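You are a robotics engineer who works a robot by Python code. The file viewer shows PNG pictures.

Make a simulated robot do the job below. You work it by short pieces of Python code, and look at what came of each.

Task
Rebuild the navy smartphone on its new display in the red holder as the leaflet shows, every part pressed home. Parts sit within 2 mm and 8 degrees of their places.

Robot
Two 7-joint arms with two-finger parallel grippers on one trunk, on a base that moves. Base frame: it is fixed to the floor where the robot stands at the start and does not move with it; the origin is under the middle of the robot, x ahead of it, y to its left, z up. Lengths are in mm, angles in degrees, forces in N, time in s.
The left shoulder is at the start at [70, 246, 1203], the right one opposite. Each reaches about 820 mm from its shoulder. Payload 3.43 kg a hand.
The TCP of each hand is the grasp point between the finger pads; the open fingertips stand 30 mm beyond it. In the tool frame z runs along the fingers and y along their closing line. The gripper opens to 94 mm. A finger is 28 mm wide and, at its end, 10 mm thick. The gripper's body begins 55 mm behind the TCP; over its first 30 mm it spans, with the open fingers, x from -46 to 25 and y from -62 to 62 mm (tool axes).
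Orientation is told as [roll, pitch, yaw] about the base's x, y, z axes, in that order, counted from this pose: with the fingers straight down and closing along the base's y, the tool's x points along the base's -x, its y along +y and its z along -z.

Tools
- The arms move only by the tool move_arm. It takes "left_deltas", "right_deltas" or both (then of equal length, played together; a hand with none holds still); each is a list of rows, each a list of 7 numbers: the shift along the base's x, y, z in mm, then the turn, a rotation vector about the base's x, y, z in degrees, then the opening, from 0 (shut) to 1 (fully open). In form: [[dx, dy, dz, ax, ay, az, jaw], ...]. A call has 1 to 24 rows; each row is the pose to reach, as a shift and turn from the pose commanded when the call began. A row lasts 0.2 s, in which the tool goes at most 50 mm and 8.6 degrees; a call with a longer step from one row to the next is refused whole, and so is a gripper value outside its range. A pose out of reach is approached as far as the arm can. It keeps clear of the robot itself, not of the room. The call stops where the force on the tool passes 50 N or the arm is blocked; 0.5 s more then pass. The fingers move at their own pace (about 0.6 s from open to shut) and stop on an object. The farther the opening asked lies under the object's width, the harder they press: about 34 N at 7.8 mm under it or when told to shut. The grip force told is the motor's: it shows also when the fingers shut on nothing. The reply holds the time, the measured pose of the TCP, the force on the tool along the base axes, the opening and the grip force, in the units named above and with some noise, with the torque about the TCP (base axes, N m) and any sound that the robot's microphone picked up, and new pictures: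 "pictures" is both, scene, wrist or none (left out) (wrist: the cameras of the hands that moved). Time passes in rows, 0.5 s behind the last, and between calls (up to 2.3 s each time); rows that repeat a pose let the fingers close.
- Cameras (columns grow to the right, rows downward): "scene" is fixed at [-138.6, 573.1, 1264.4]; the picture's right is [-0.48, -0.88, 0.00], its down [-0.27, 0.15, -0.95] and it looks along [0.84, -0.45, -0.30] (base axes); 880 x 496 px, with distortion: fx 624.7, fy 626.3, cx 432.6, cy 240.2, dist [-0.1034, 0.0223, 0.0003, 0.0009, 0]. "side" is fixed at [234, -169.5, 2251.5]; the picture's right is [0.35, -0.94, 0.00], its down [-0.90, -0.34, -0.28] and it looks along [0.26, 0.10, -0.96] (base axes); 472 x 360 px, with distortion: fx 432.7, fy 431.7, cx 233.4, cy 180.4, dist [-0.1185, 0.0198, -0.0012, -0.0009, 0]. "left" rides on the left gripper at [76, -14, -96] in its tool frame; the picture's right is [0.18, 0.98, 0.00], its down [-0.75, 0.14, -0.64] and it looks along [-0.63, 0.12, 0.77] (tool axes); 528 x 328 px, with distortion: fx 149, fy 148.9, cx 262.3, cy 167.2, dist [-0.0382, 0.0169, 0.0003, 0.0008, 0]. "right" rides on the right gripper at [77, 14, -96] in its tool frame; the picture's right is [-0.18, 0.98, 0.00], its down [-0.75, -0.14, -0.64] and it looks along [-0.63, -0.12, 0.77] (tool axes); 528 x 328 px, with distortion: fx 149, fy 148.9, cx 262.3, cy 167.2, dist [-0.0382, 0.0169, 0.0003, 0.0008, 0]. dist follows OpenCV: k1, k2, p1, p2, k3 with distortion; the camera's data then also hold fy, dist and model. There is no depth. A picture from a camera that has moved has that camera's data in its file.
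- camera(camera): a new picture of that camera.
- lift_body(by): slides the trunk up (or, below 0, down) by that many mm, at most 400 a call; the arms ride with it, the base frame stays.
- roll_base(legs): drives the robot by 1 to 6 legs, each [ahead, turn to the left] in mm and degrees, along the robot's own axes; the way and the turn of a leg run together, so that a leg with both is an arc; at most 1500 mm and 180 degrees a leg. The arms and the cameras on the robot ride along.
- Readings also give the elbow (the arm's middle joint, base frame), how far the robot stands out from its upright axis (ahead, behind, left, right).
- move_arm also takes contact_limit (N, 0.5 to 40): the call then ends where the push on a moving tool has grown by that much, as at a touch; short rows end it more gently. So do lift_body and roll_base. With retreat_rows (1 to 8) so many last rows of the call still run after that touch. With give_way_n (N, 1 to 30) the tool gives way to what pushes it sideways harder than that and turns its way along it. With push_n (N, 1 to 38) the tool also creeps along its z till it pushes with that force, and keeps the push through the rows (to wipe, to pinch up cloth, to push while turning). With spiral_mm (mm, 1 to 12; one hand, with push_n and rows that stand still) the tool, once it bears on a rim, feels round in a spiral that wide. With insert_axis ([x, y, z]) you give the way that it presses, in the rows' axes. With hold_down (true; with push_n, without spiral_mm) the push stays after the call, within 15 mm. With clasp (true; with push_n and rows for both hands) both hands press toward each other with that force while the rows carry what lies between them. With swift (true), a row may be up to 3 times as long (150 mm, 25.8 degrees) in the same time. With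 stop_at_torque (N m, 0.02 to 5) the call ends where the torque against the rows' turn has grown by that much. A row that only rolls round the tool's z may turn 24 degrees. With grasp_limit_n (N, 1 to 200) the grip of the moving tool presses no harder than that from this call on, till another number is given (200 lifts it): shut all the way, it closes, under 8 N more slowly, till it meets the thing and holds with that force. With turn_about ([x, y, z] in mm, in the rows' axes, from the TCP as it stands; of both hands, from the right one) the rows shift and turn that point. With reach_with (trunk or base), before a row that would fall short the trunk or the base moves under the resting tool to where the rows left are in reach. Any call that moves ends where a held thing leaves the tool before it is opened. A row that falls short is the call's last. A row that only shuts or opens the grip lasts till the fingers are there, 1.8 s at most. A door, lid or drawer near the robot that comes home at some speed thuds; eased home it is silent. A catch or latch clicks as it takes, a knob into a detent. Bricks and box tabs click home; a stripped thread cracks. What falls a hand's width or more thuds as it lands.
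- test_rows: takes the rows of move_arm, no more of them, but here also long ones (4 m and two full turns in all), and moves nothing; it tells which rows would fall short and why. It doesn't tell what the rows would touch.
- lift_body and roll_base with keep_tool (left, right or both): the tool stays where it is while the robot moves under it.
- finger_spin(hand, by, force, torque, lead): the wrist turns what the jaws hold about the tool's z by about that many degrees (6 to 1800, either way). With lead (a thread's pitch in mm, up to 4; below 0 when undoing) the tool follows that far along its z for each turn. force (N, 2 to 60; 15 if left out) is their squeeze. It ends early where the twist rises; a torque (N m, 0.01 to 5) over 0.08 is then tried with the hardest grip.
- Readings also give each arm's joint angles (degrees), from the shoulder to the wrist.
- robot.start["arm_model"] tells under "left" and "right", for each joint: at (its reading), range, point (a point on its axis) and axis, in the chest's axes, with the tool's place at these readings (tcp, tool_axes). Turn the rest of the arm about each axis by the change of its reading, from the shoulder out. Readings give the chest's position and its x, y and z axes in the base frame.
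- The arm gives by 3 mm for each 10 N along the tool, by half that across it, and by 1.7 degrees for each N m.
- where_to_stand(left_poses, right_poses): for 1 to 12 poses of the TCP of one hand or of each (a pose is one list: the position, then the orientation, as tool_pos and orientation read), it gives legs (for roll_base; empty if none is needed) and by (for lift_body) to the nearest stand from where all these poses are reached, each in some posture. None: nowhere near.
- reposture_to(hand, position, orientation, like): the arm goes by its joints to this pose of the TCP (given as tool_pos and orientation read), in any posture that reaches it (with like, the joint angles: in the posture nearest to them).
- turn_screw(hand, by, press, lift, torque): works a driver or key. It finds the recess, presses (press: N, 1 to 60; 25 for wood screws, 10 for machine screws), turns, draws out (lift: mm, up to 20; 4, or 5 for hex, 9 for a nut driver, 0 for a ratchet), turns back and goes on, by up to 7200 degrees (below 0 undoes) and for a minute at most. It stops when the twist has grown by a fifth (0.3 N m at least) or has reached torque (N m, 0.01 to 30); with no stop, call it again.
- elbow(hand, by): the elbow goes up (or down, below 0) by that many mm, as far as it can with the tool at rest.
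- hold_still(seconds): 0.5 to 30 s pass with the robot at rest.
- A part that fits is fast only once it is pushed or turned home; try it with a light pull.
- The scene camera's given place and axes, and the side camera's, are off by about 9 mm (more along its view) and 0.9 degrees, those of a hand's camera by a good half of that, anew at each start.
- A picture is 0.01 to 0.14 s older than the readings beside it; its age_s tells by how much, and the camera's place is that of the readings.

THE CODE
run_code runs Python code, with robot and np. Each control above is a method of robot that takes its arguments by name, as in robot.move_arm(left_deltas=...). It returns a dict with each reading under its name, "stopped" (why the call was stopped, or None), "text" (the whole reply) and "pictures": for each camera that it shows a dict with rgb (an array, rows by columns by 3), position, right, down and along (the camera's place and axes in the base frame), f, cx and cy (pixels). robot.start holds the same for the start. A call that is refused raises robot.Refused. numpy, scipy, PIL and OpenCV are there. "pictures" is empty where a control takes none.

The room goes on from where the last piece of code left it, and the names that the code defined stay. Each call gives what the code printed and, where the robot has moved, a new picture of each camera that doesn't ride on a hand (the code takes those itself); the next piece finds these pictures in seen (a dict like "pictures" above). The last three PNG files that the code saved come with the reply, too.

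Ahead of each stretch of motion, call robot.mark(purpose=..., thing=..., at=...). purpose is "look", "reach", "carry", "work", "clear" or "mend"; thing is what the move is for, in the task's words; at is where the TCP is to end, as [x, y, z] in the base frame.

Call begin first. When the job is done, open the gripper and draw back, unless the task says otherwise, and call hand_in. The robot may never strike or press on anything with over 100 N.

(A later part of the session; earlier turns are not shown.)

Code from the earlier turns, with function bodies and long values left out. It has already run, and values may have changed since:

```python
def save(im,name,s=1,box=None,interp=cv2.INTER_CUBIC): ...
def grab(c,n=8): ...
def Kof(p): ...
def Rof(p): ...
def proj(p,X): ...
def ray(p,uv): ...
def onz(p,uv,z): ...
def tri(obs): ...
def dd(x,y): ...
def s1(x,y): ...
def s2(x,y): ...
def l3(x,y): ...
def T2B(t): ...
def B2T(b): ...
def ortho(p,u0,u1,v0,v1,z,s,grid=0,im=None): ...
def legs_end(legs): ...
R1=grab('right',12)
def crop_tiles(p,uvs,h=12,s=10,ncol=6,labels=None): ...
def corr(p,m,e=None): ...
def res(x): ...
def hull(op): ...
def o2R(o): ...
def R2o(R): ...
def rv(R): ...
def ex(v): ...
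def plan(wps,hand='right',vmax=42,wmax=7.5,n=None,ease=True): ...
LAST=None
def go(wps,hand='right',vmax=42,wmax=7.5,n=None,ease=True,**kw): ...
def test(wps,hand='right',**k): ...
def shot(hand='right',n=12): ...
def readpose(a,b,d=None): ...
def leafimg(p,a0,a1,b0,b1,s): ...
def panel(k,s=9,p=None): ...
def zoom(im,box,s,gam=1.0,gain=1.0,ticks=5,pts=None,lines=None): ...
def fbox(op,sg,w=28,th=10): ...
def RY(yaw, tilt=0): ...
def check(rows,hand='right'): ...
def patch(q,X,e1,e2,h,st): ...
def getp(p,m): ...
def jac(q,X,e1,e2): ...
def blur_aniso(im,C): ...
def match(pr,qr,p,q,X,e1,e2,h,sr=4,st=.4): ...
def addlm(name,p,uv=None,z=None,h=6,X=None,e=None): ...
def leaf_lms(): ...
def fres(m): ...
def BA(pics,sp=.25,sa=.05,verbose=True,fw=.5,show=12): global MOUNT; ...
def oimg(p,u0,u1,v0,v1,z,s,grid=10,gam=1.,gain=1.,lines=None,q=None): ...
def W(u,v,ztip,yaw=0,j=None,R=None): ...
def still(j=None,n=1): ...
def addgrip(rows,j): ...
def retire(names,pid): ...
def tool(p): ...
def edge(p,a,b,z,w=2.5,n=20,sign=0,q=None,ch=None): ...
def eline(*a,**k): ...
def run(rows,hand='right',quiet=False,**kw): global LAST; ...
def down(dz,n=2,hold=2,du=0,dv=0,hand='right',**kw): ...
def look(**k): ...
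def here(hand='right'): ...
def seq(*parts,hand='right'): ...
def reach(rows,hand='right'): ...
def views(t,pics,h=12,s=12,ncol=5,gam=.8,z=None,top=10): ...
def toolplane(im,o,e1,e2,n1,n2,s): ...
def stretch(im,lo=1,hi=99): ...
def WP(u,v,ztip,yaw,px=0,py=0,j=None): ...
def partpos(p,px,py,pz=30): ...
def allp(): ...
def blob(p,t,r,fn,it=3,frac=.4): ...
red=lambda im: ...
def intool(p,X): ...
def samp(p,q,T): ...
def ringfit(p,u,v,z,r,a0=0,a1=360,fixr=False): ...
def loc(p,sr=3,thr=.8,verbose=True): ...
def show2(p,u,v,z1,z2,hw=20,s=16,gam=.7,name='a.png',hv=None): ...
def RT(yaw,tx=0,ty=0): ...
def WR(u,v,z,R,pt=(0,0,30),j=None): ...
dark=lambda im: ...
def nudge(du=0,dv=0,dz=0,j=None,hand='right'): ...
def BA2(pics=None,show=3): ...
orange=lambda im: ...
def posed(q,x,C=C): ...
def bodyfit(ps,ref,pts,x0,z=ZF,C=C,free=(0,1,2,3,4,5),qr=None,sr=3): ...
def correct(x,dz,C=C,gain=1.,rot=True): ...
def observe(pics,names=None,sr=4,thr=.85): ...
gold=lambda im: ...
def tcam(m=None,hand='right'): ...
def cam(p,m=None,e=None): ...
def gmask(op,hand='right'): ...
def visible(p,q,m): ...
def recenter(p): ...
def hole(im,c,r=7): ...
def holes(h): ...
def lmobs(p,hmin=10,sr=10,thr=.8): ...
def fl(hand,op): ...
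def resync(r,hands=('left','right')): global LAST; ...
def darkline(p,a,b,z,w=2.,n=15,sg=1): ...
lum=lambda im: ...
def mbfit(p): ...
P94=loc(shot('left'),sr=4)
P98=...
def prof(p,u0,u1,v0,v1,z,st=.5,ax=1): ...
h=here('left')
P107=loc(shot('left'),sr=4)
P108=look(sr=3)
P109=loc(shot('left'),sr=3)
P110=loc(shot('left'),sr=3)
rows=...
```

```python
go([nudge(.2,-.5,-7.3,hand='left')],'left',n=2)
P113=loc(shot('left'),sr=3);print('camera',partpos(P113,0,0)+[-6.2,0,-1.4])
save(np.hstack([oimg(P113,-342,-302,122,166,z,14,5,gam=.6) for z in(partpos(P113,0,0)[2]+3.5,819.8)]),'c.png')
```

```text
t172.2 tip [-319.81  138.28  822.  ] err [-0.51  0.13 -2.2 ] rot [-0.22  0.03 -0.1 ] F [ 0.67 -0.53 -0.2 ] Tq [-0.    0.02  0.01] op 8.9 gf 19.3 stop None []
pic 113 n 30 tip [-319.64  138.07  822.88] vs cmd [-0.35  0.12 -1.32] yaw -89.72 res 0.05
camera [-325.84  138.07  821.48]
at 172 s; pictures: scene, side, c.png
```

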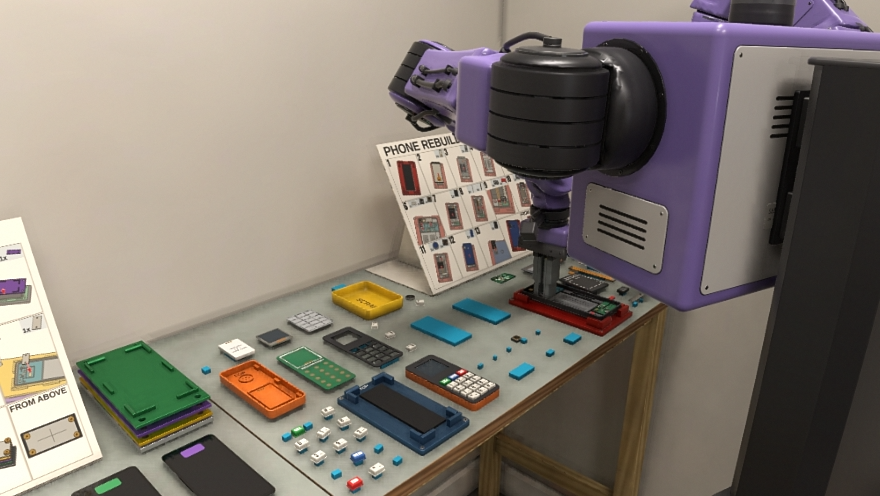

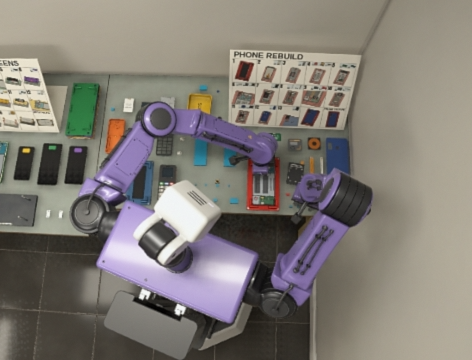

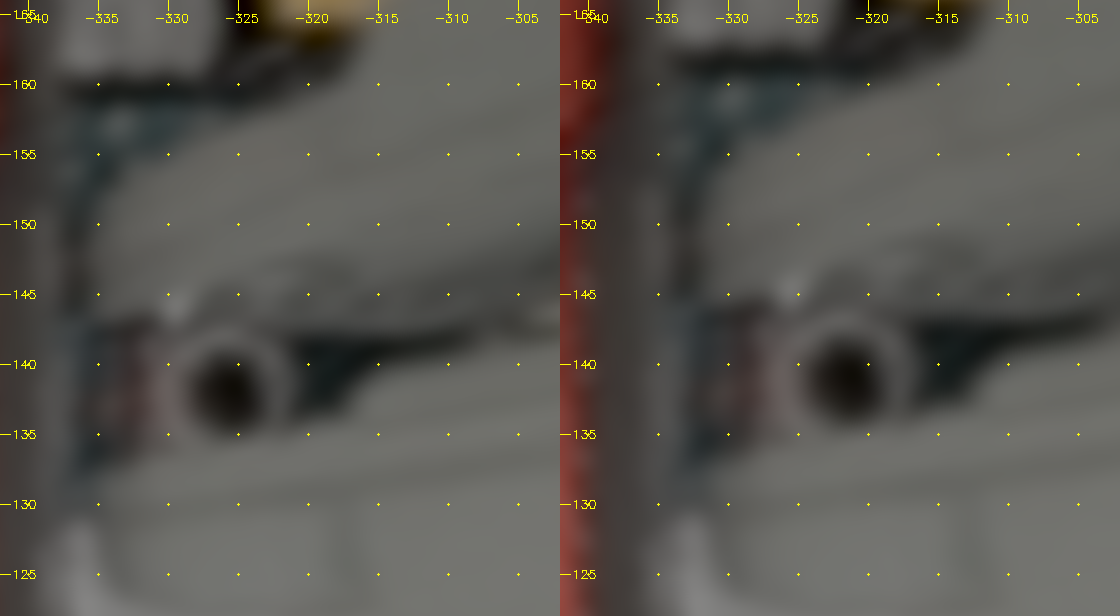

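```python
robot.mark(purpose='work',thing='small camera',at=[float(x) for x in T2B([-319.5,138.3,850])])
down(5.0,n=3,hold=2,du=.1,dv=.2,hand='left')
P114=loc(shot('left'),sr=3);print('camera',partpos(P114,0,0)+[-6.2,0,-1.4])
save(np.hstack([oimg(P114,-342,-302,122,166,z,14,5,gam=.6) for z in(partpos(P114,0,0)[2]+3.5,819.8)]),'c.png')
```

```text
t173.2 tip [-319.42  137.84  821.4 ] err [-0.23 -0.51  2.2 ] rot [-0.22  0.03 -0.1 ] F [-0.74 -0.1   5.87] Tq [-0.01  0.04 -0.01] op 8.9 gf 19.0 stop None ['heard: snap']
pic 114 n 28 tip [-319.35  137.98  820.85] vs cmd [-0.17 -0.23  1.65] yaw -89.67 res 0.06
camera [-325.55  137.98  819.45]
at 173 s; pictures: scene, side, c.png
```

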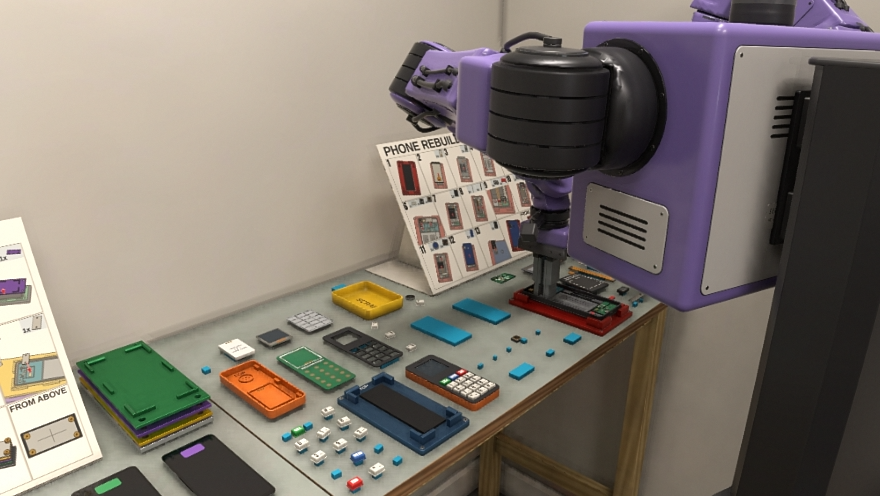

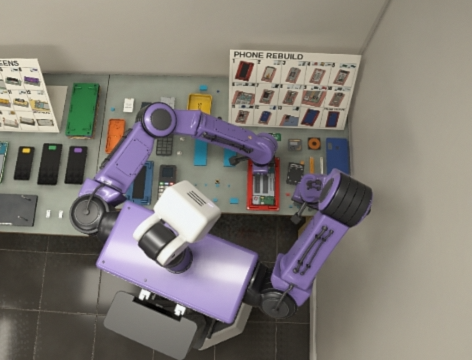

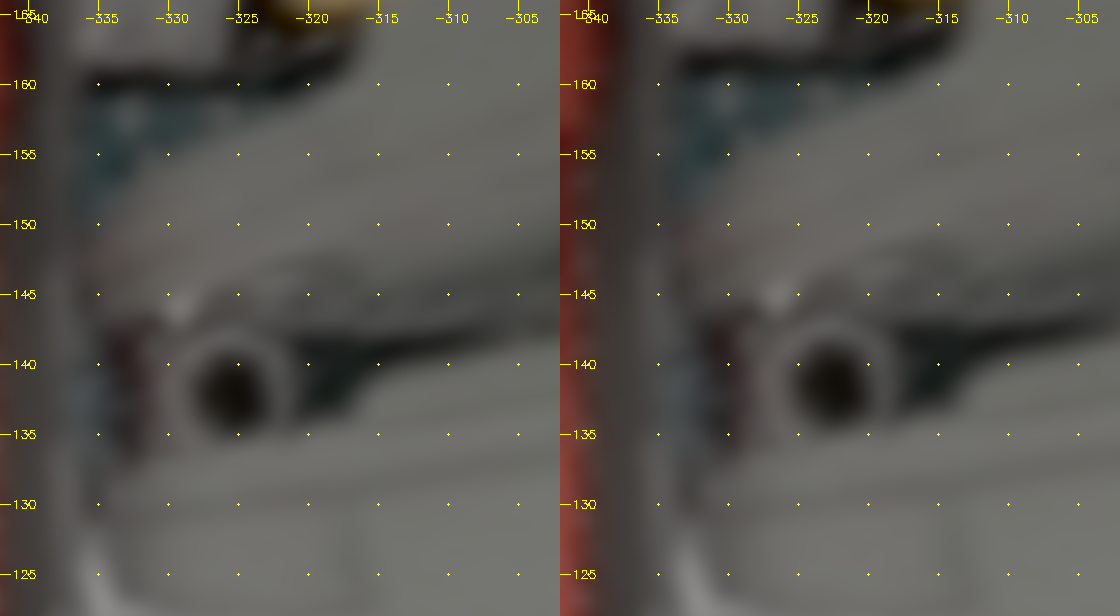

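```python
robot.mark(purpose='reach',thing='big camera',at=[float(x) for x in T2B([-459.7,100.4,832])])
h=here('left')
rows=seq(([nudge(0,0,1.8,hand='left')],dict(n=1)),('grip',13),([W(h[0],h[1],835,-89.5,13)],dict(n=2)),([W(-370,125,846,-55,18),W(-450,102,832,-15,22),WP(-460.1,96.6,813,-4.2,4,0,22)],dict(wmax=8,ease=False,n=11)),hand='left')
reach(rows,'left');run(rows,'left')
P115=loc(shot('left'),sr=4);P116=look(sr=3)
save(np.hstack([oimg(P115,-477,-443,76,116,z,18,5,gam=.8) for z in(803.9,805)]),'b.png');save(oimg(P116,-345,-255,120,180,824,12,5,gam=.7),'c.png')
```

```text
15 every row is in reach
t176.9 tip [-459.33  101.22  812.2 ] err [ 0.37  0.53 -0.8 ] rot [-0.15 -0.24  0.1 ] F [-0.1   0.03  0.2 ] Tq [-0.03  0.02 -0.03] op 22.2 gf 0.1 stop None []
pic 115 n 22 tip [-460.14  100.84  811.79] vs cmd [-0.53  0.19 -1.21] yaw -4.04 res 0.08
pic 116 n 51 tip [-170.43   11.41  865.65] vs cmd [-0.4  -0.42  0.45] yaw -19.97 res 0.04
at 177 s; pictures: scene, side, b.png, c.png
```

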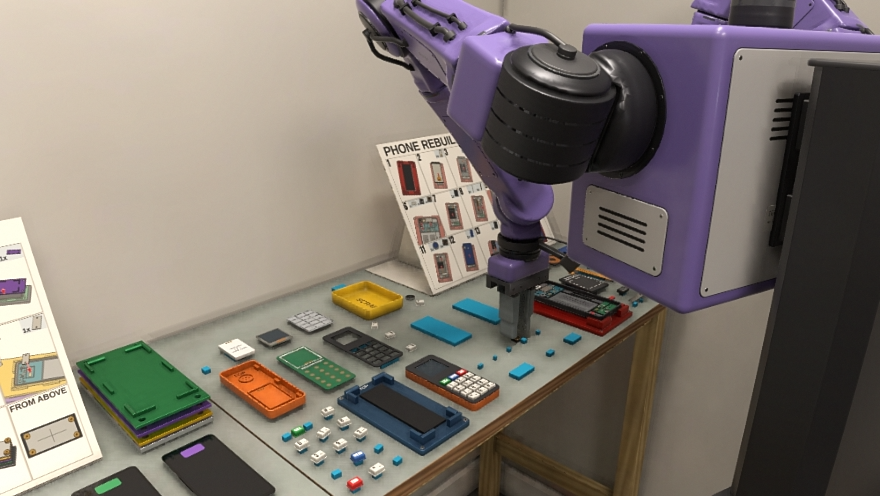

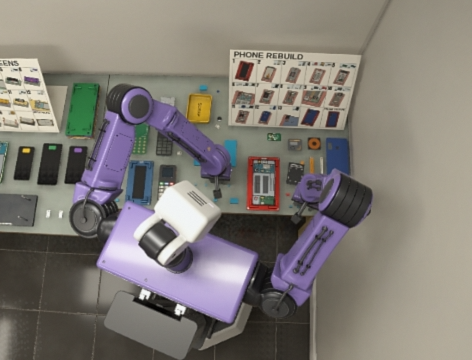

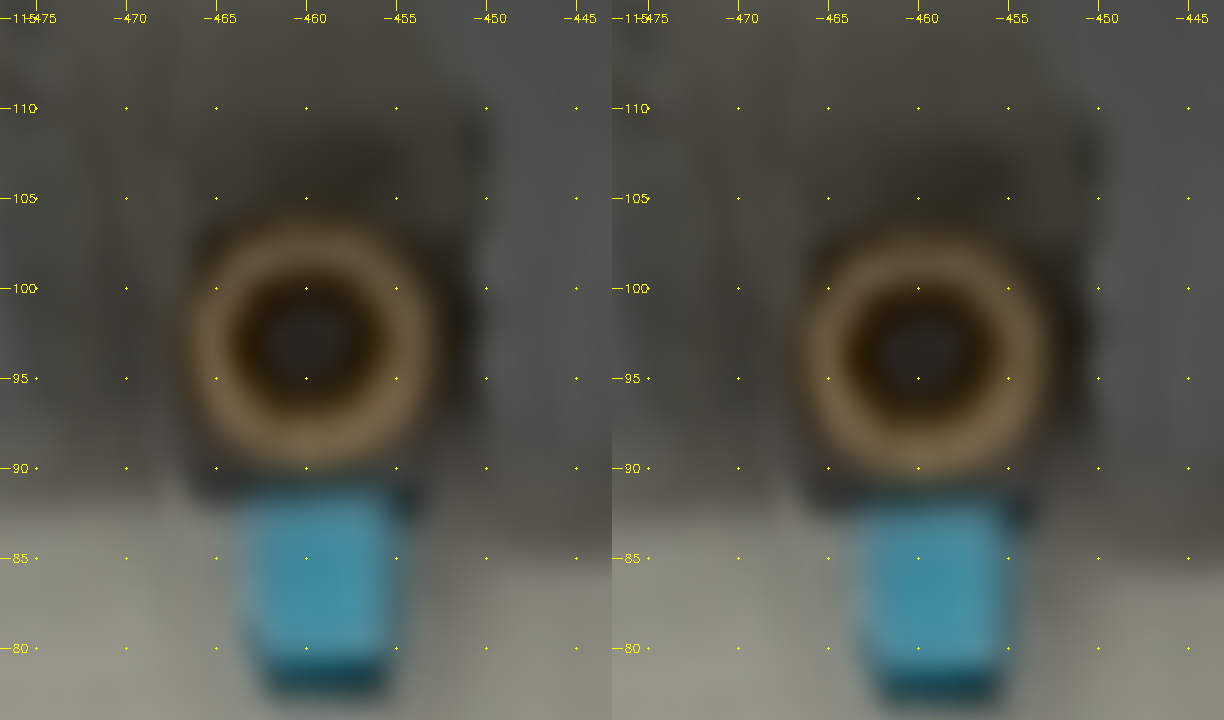

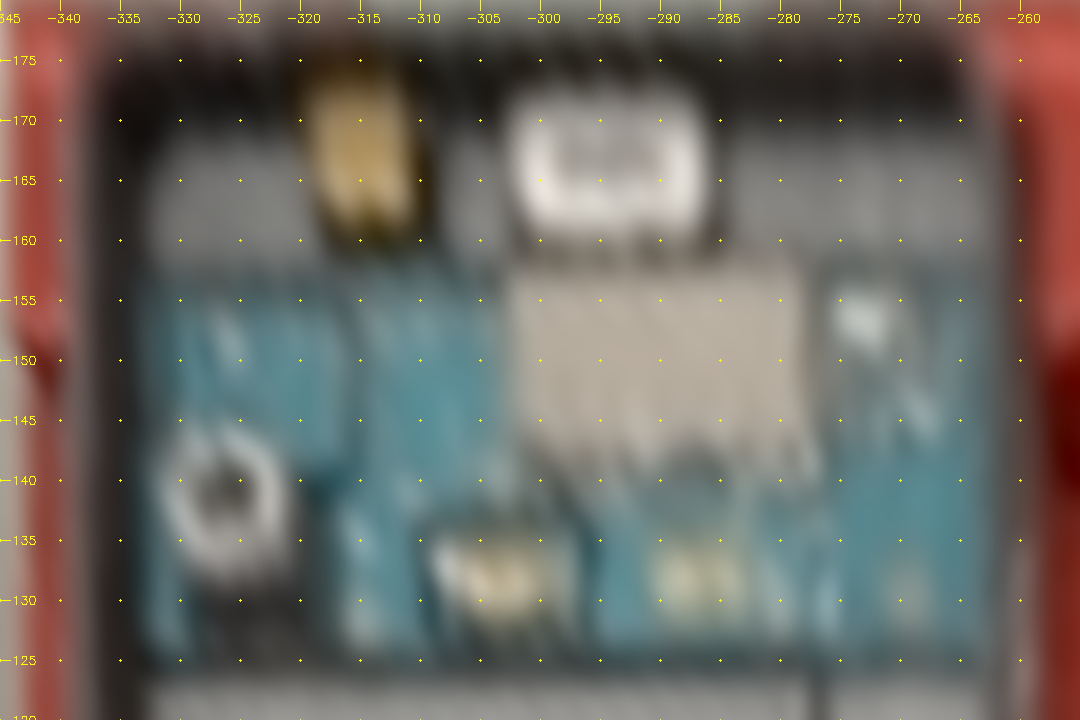

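```python
retire(['cam1','cam1b'],116)
run(seq(([nudge(.4,0,-10.2,17.5,hand='left')],dict(n=3)),hand='left'),'left')
P117=loc(shot('left'),sr=3)
save(np.hstack([oimg(P117,-477,-443,76,116,z,18,5,gam=.7) for z in(803.9,805)]),'b.png')
```

```text
t178.0 tip [-457.39  100.7   802.  ] err [ 1.9   0.01 -0.8 ] rot [-0.15 -0.24 -0.  ] F [ 0.45 -0.57  0.5 ] Tq [-0.02  0.02  0.01] op 17.8 gf 0.1 stop None []
pic 117 n 18 tip [-459.02  100.67  801.98] vs cmd [ 0.23 -0.   -0.82] yaw -4.05 res 0.08
at 178 s; pictures: scene, side, b.png
```

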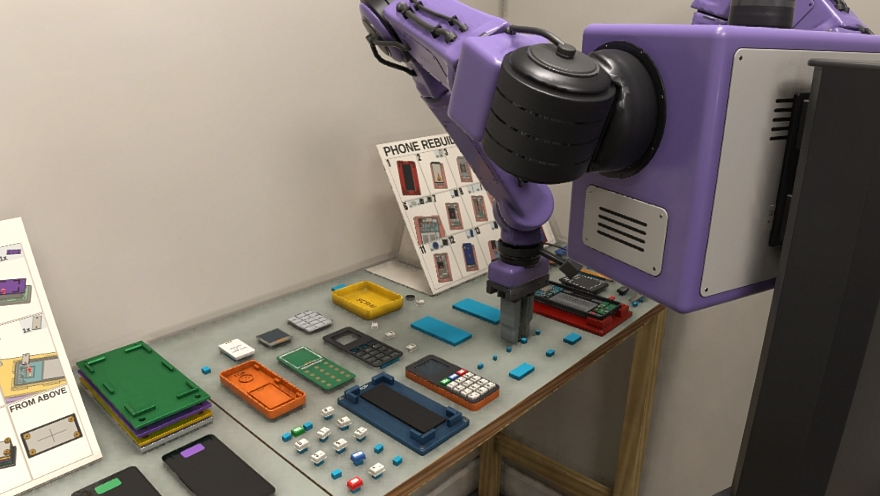

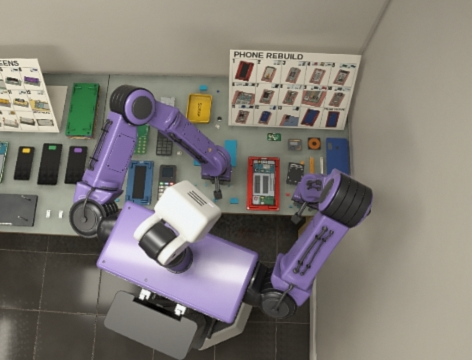

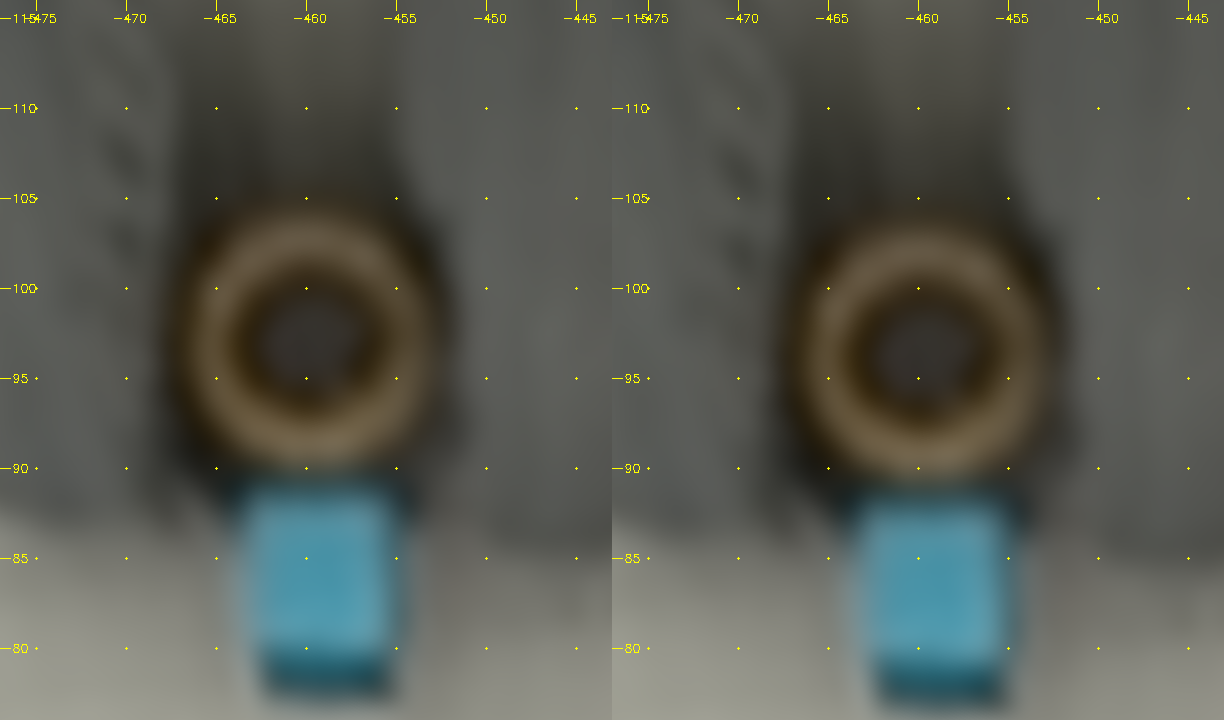

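```python
run(seq(([nudge(-.4,0,-.4,hand='left')],dict(n=1)),('grip',5),hand='left'),'left',grasp_limit_n=7)
P118=loc(shot('left'),sr=3)
save(np.hstack([oimg(P118,-477,-443,76,116,z,18,5,gam=.7) for z in(803.9,805)]),'b.png')
if 12.5<LAST['left_opening']<15:
    robot.mark(purpose='carry',thing='big camera',at=[float(x) for x in T2B([-325.6,157.7,856])])
    rows=seq(([nudge(0,1.5,10,hand='left')],dict(n=2)),([W(-440,112,836,-3),W(-345,152,846,.4),W(-325.6,157.9,833,.4)],dict(n=6)),hand='left')
    run(rows,'left')
    P119=loc(shot('left'),sr=3);P120=look(sr=3)
    save(np.vstack([np.hstack([oimg(p,-345,-305,128,176,z,14,5,gam=.6) for z in(partpos(P119,0,0)[2]+805-partpos(P118,0,0)[2],824.3)]) for p in(P119,P120)]),'c.png')
```

```text
t179.3 tip [-459.7   100.66  803.1 ] err [-0.01  0.03  0.7 ] rot [-0.17 -0.14 -0.  ] F [-0.51  0.69 -0.1 ] Tq [-0.   -0.01  0.01] op 13.7 gf 9.2 stop None []
pic 118 n 18 tip [-459.17  100.56  800.88] vs cmd [ 0.45 -0.07 -1.52] yaw -4.08 res 0.09
t181.5 tip [-327.32  156.56  832.8 ] err [-1.88 -1.45 -0.2 ] rot [-0.22 -0.28  0.1 ] F [-0.19 -0.25 -0.4 ] Tq [-0.   -0.01 -0.01] op 13.6 gf 8.7 stop None []
pic 119 n 16 tip [-326.63  157.95  831.47] vs cmd [-1.2   0.03 -1.53] yaw 0.54 res 0.08
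pic 120 n 25 tip [-170.66   11.46  865.52] vs cmd [-0.68 -0.4   0.32] yaw -20.00 res 0.09
at 181 s; pictures: scene, side, b.png, c.png
```

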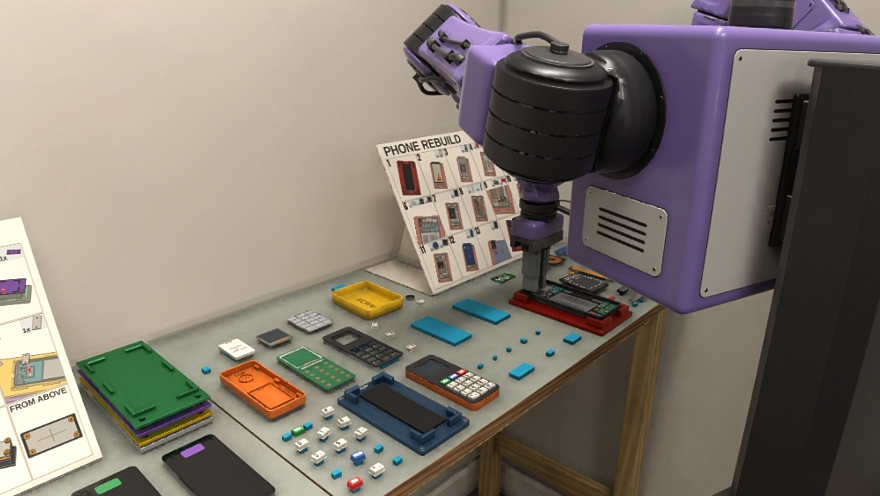

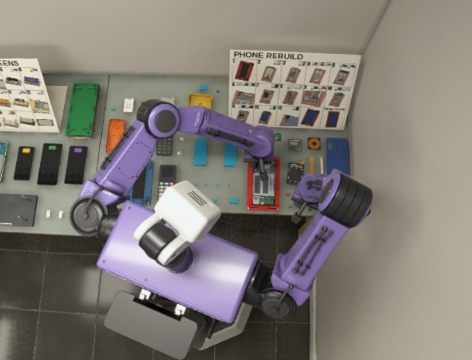

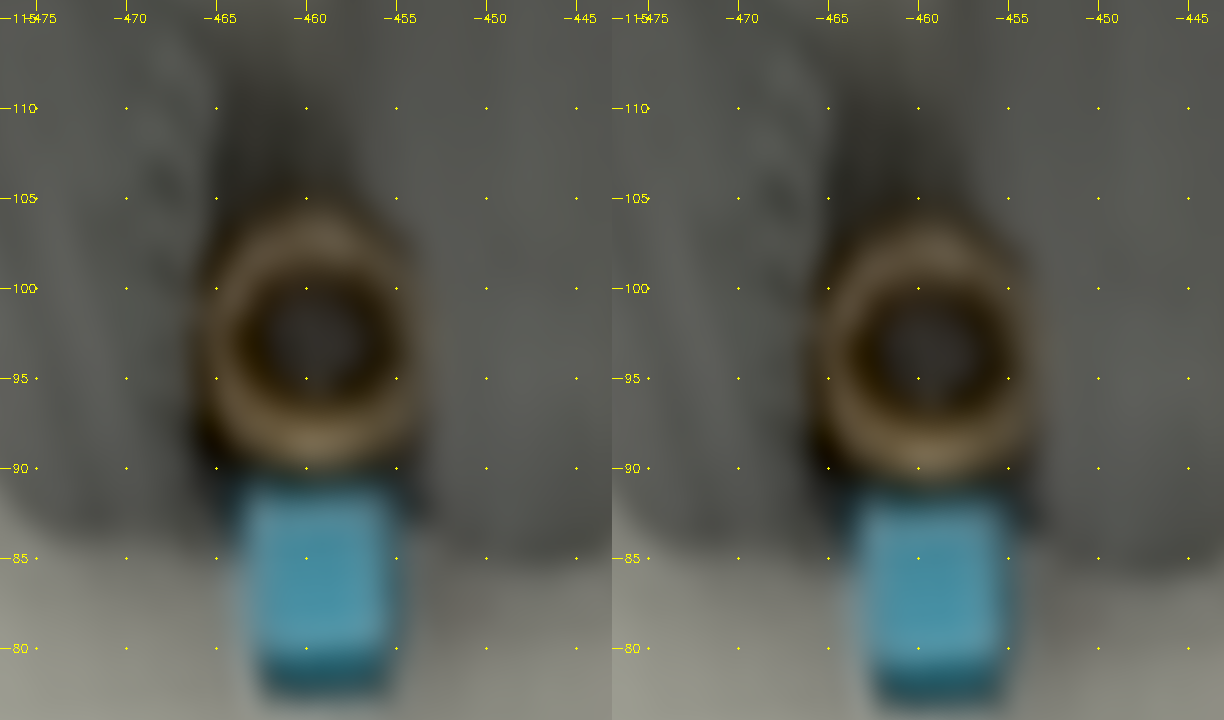

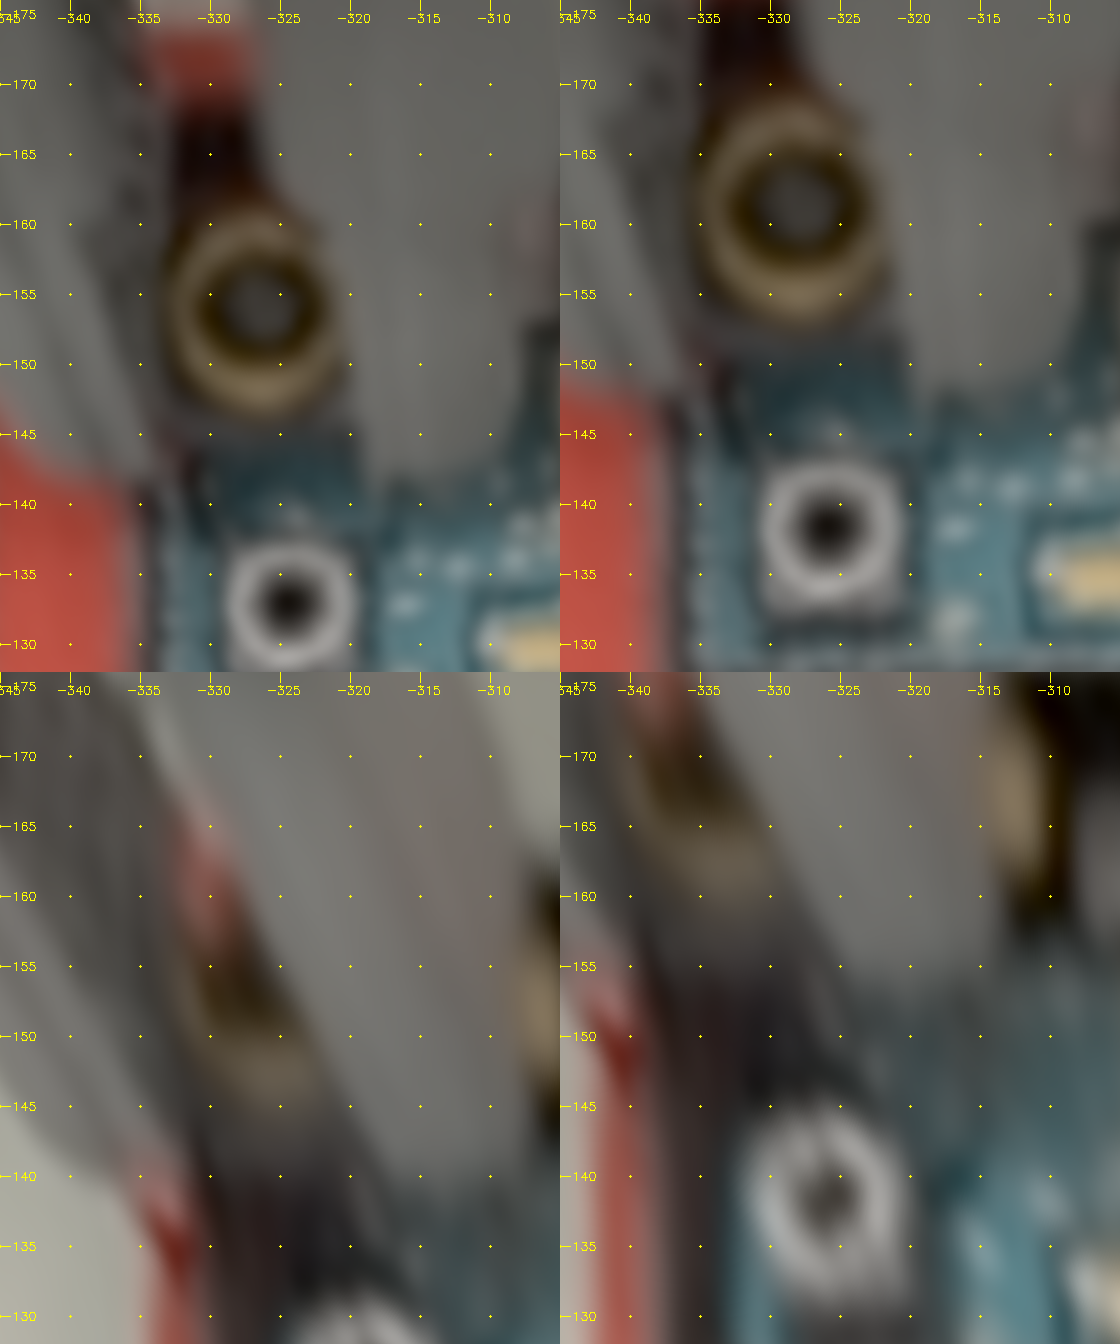

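```python
go([nudge(.1,-.5,-5.9,hand='left')],'left',n=2)
P121=loc(shot('left'),sr=3);print('camera',partpos(P121,0,0)+[.13,-4.15,-1])
def ring2(p,u,v,z,r): 
    g=p.setdefault('gray',p['rgb'].mean(2));p['gray']=-g;x=ringfit(p,u,v,z,r,fixr=True);p['gray']=g;return x[:2]
print(ring2(P121,-325.8,138.4,824.3,3.9),ring2(P121,-325.8,153.4,partpos(P121,0,0)[2]+4.1,5.5))
save(np.hstack([oimg(P121,-345,-305,128,176,z,14,5,gam=.6) for z in(partpos(P121,0,0)[2]+4.1,824.3)]),'c.png')
```

```text
t182.3 tip [-325.68  156.45  826.9 ] err [-0.34 -1.06 -0.2 ] rot [-0.22 -0.28  0.1 ] F [-0.37 -0.83  0.5 ] Tq [-0.03  0.01 -0.02] op 13.6 gf 8.8 stop None []
pic 121 n 15 tip [-325.34  157.55  826.13] vs cmd [-0.05  0.12 -0.97] yaw 0.54 res 0.12
camera [-325.21  153.4   825.13]
[-325.77  138.11] [-324.62  153.53]
at 182 s; pictures: scene, side, c.png
```

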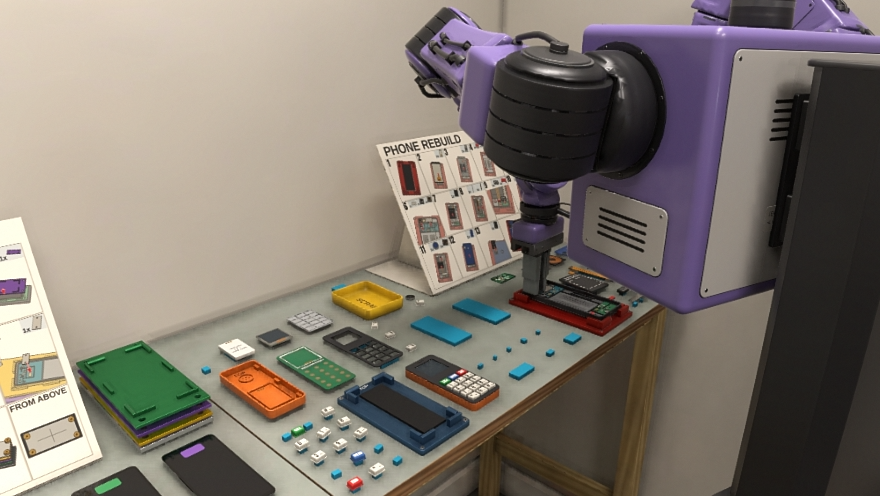

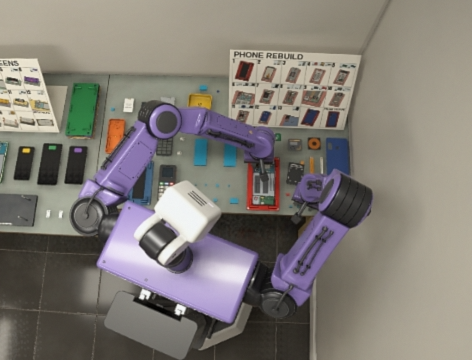

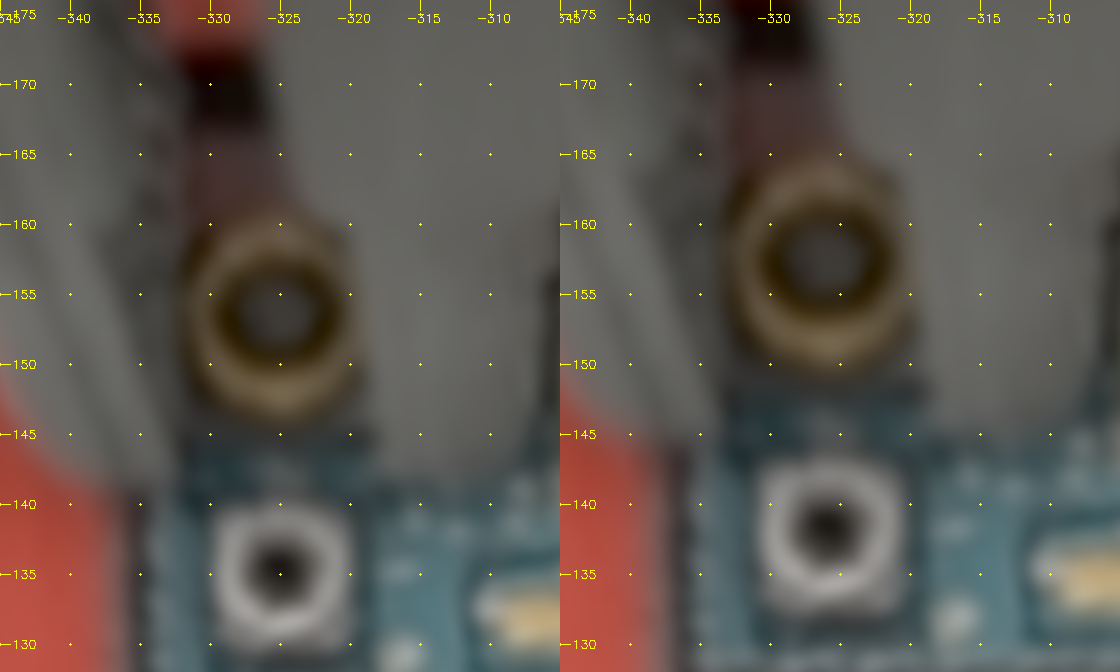

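```python
go([nudge(-.7,-.15,-1.1,hand='left')],'left',n=1)
Pa=loc(shot('left'),sr=3);c_=partpos(Pa,0,0)+[.13,-4.15,-1];print('camera',c_)
if abs(c_[0]+325.8)<.5 and abs(c_[1]-153.3)<.5:
    run(seq(('grip',17),('hold',1),([nudge(0,0,4,17,hand='left')],dict(n=1)),hand='left'),'left')
    P123=loc(shot('left'),sr=3);P124=look(sr=3)
    save(np.vstack([np.hstack([oimg(p,-345,-305,128,176,z,14,5,gam=.6) for z in(825.8,824.3)]) for p in(P123,P124)]),'c.png')
```

```text
t182.9 tip [-326.46  157.82  825.6 ] err [-0.47  0.41 -0.4 ] rot [-0.28 -0.41  0.1 ] F [0.65 1.68 1.3 ] Tq [ 0.03  0.01 -0.01] op 13.6 gf 8.3 stop None []
pic 122 n 15 tip [-326.06  157.51  825.47] vs cmd [-0.1   0.19 -0.53] yaw 0.48 res 0.12
camera [-325.93  153.36  824.47]
t184.0 tip [-326.38  157.57  828.2 ] err [-0.34  0.16 -1.8 ] rot [-0.19 -0.38  0.1 ] F [0.25 0.44 0.1 ] Tq [0.03 0.05 0.02] op 17.6 gf 0.0 stop None []
pic 123 n 16 tip [-326.09  157.22  828.29] vs cmd [-0.1  -0.08 -1.71] yaw 0.47 res 0.10
pic 124 n 24 tip [-170.35   11.5   865.55] vs cmd [-0.34 -0.33  0.35] yaw -19.96 res 0.08
at 184 s; pictures: scene, side, c.png
```

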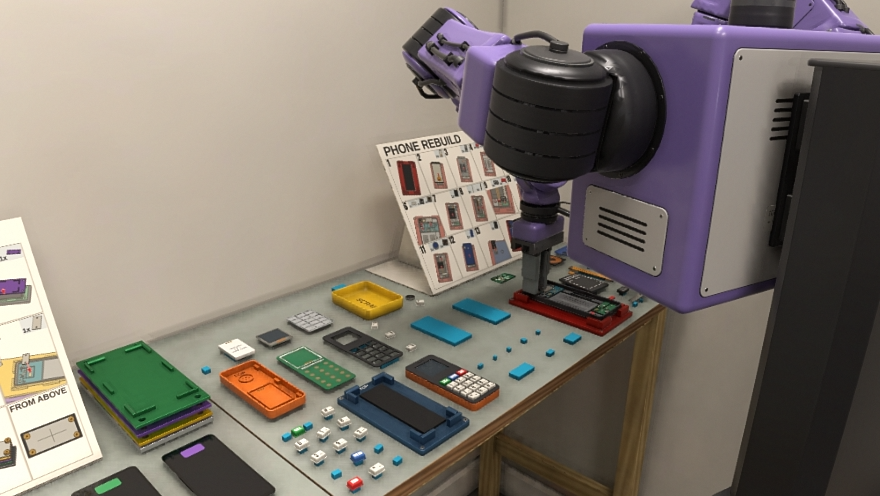

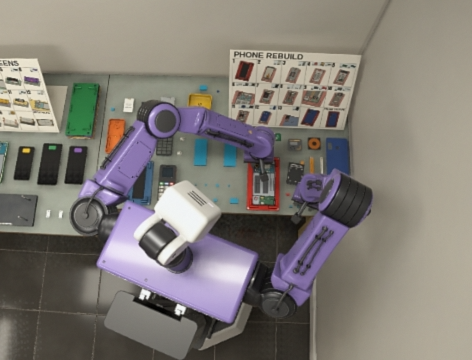

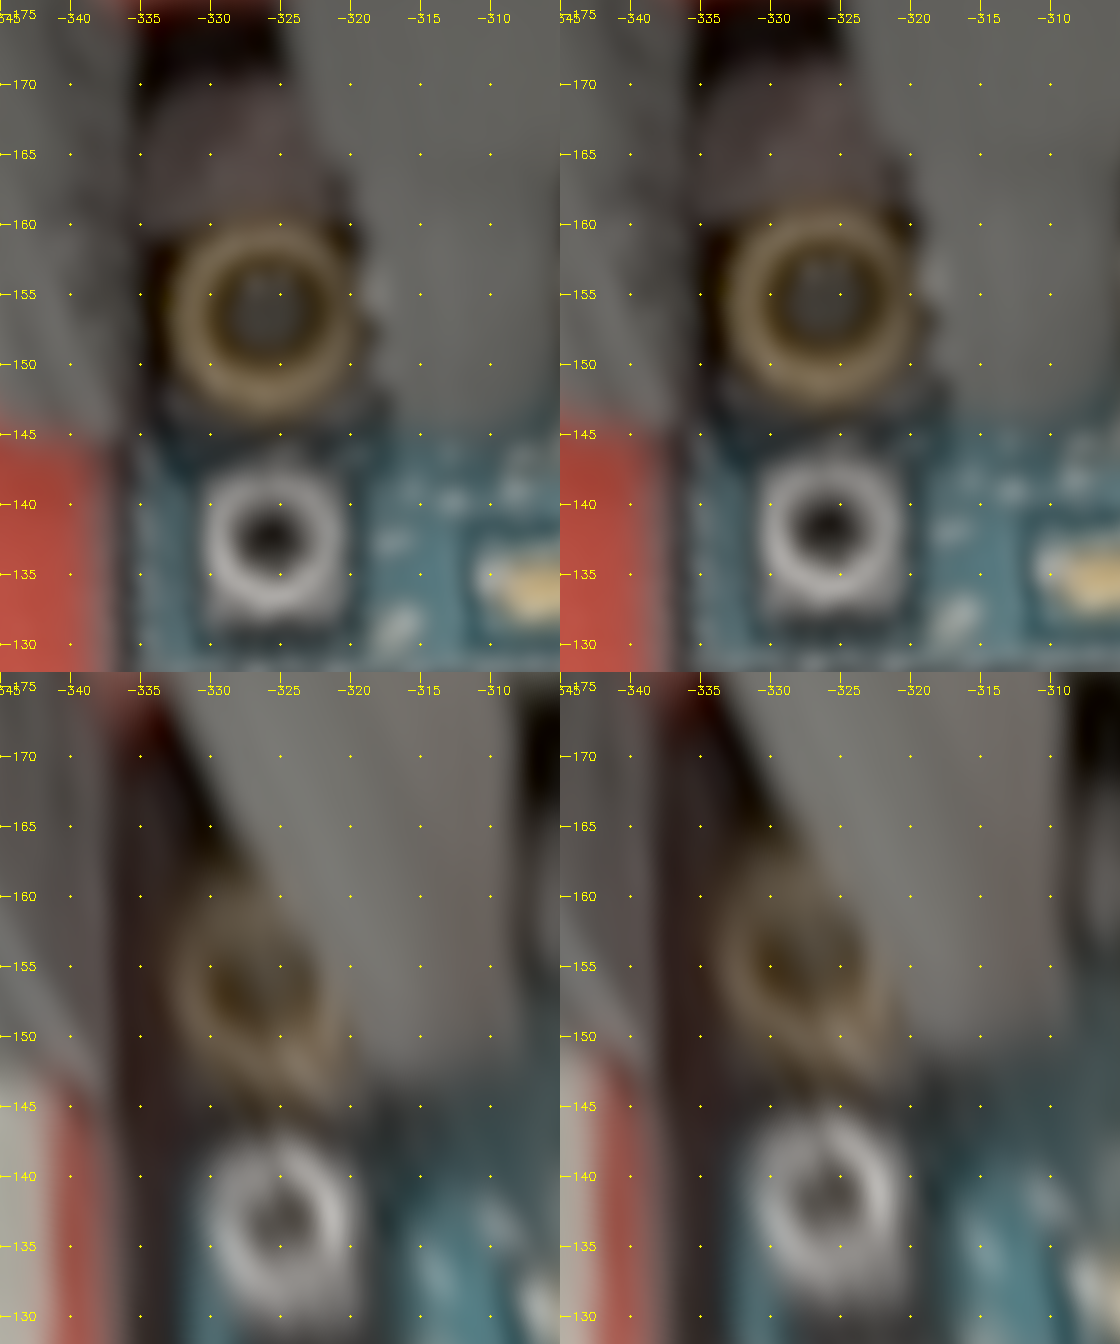

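```python
robot.mark(purpose='work',thing='big camera',at=[float(x) for x in T2B([-324.8,158,854])])
rows=seq(([nudge(1.3,.6,-.5,0,hand='left')],dict(n=2)),([nudge(1.3,.6,-7.3,0,hand='left')],dict(n=3)),('hold',2),hand='left')
run(rows,'left');Pa=loc(shot('left'),sr=3)
```

```text
t186.2 tip [-325.13  157.7   823.9 ] err [-0.44 -0.3   1.2 ] rot [-0.28 -0.41  0.1 ] F [-0.86  0.11  6.81] Tq [-0.04  0.05  0.01] op 0.1 gf 2.8 stop None ['heard: snap']
pic 125 n 14 tip [-324.89  158.18  824.43] vs cmd [-0.2   0.25  1.73] yaw 0.55 res 0.11
at 186 s; pictures: scene, side
```

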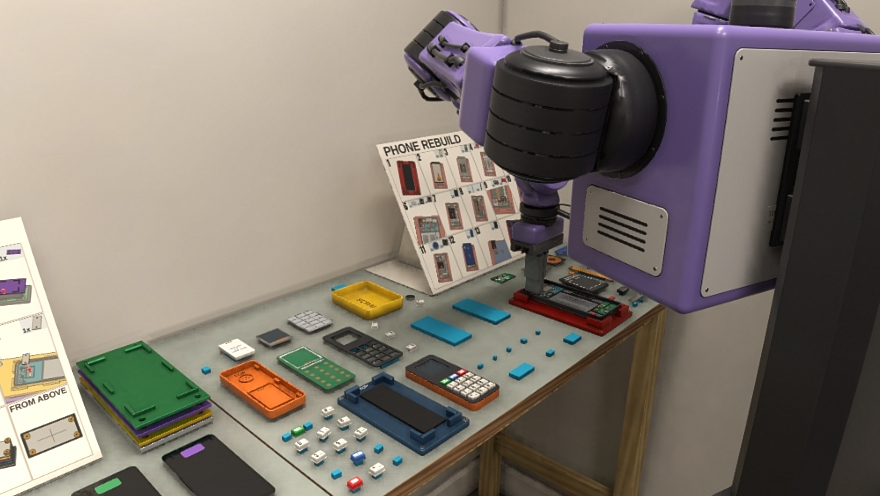

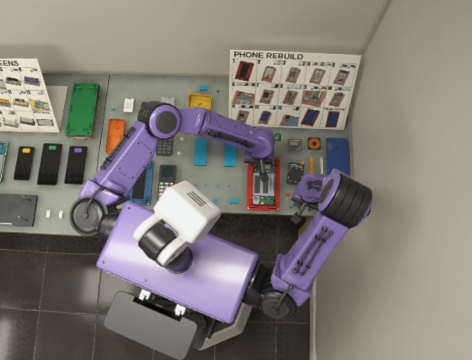

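```python
ps=[q for q in allp()]
save(views([-183,143,808],ps,h=55,s=4.2,ncol=3,top=9),'a.png')
save(np.hstack([oimg(P98,-230,-135,85,205,z,7,10,gam=.7) for z in(806,810)]),'b.png')
save(np.hstack([oimg(P94,-230,-135,85,205,810,7,10,gam=.7),oimg(R1,-230,-135,85,205,810,7,10,gam=.7)]),'c.png')
```

```text
at 186 s; pictures: a.png, b.png, c.png
```

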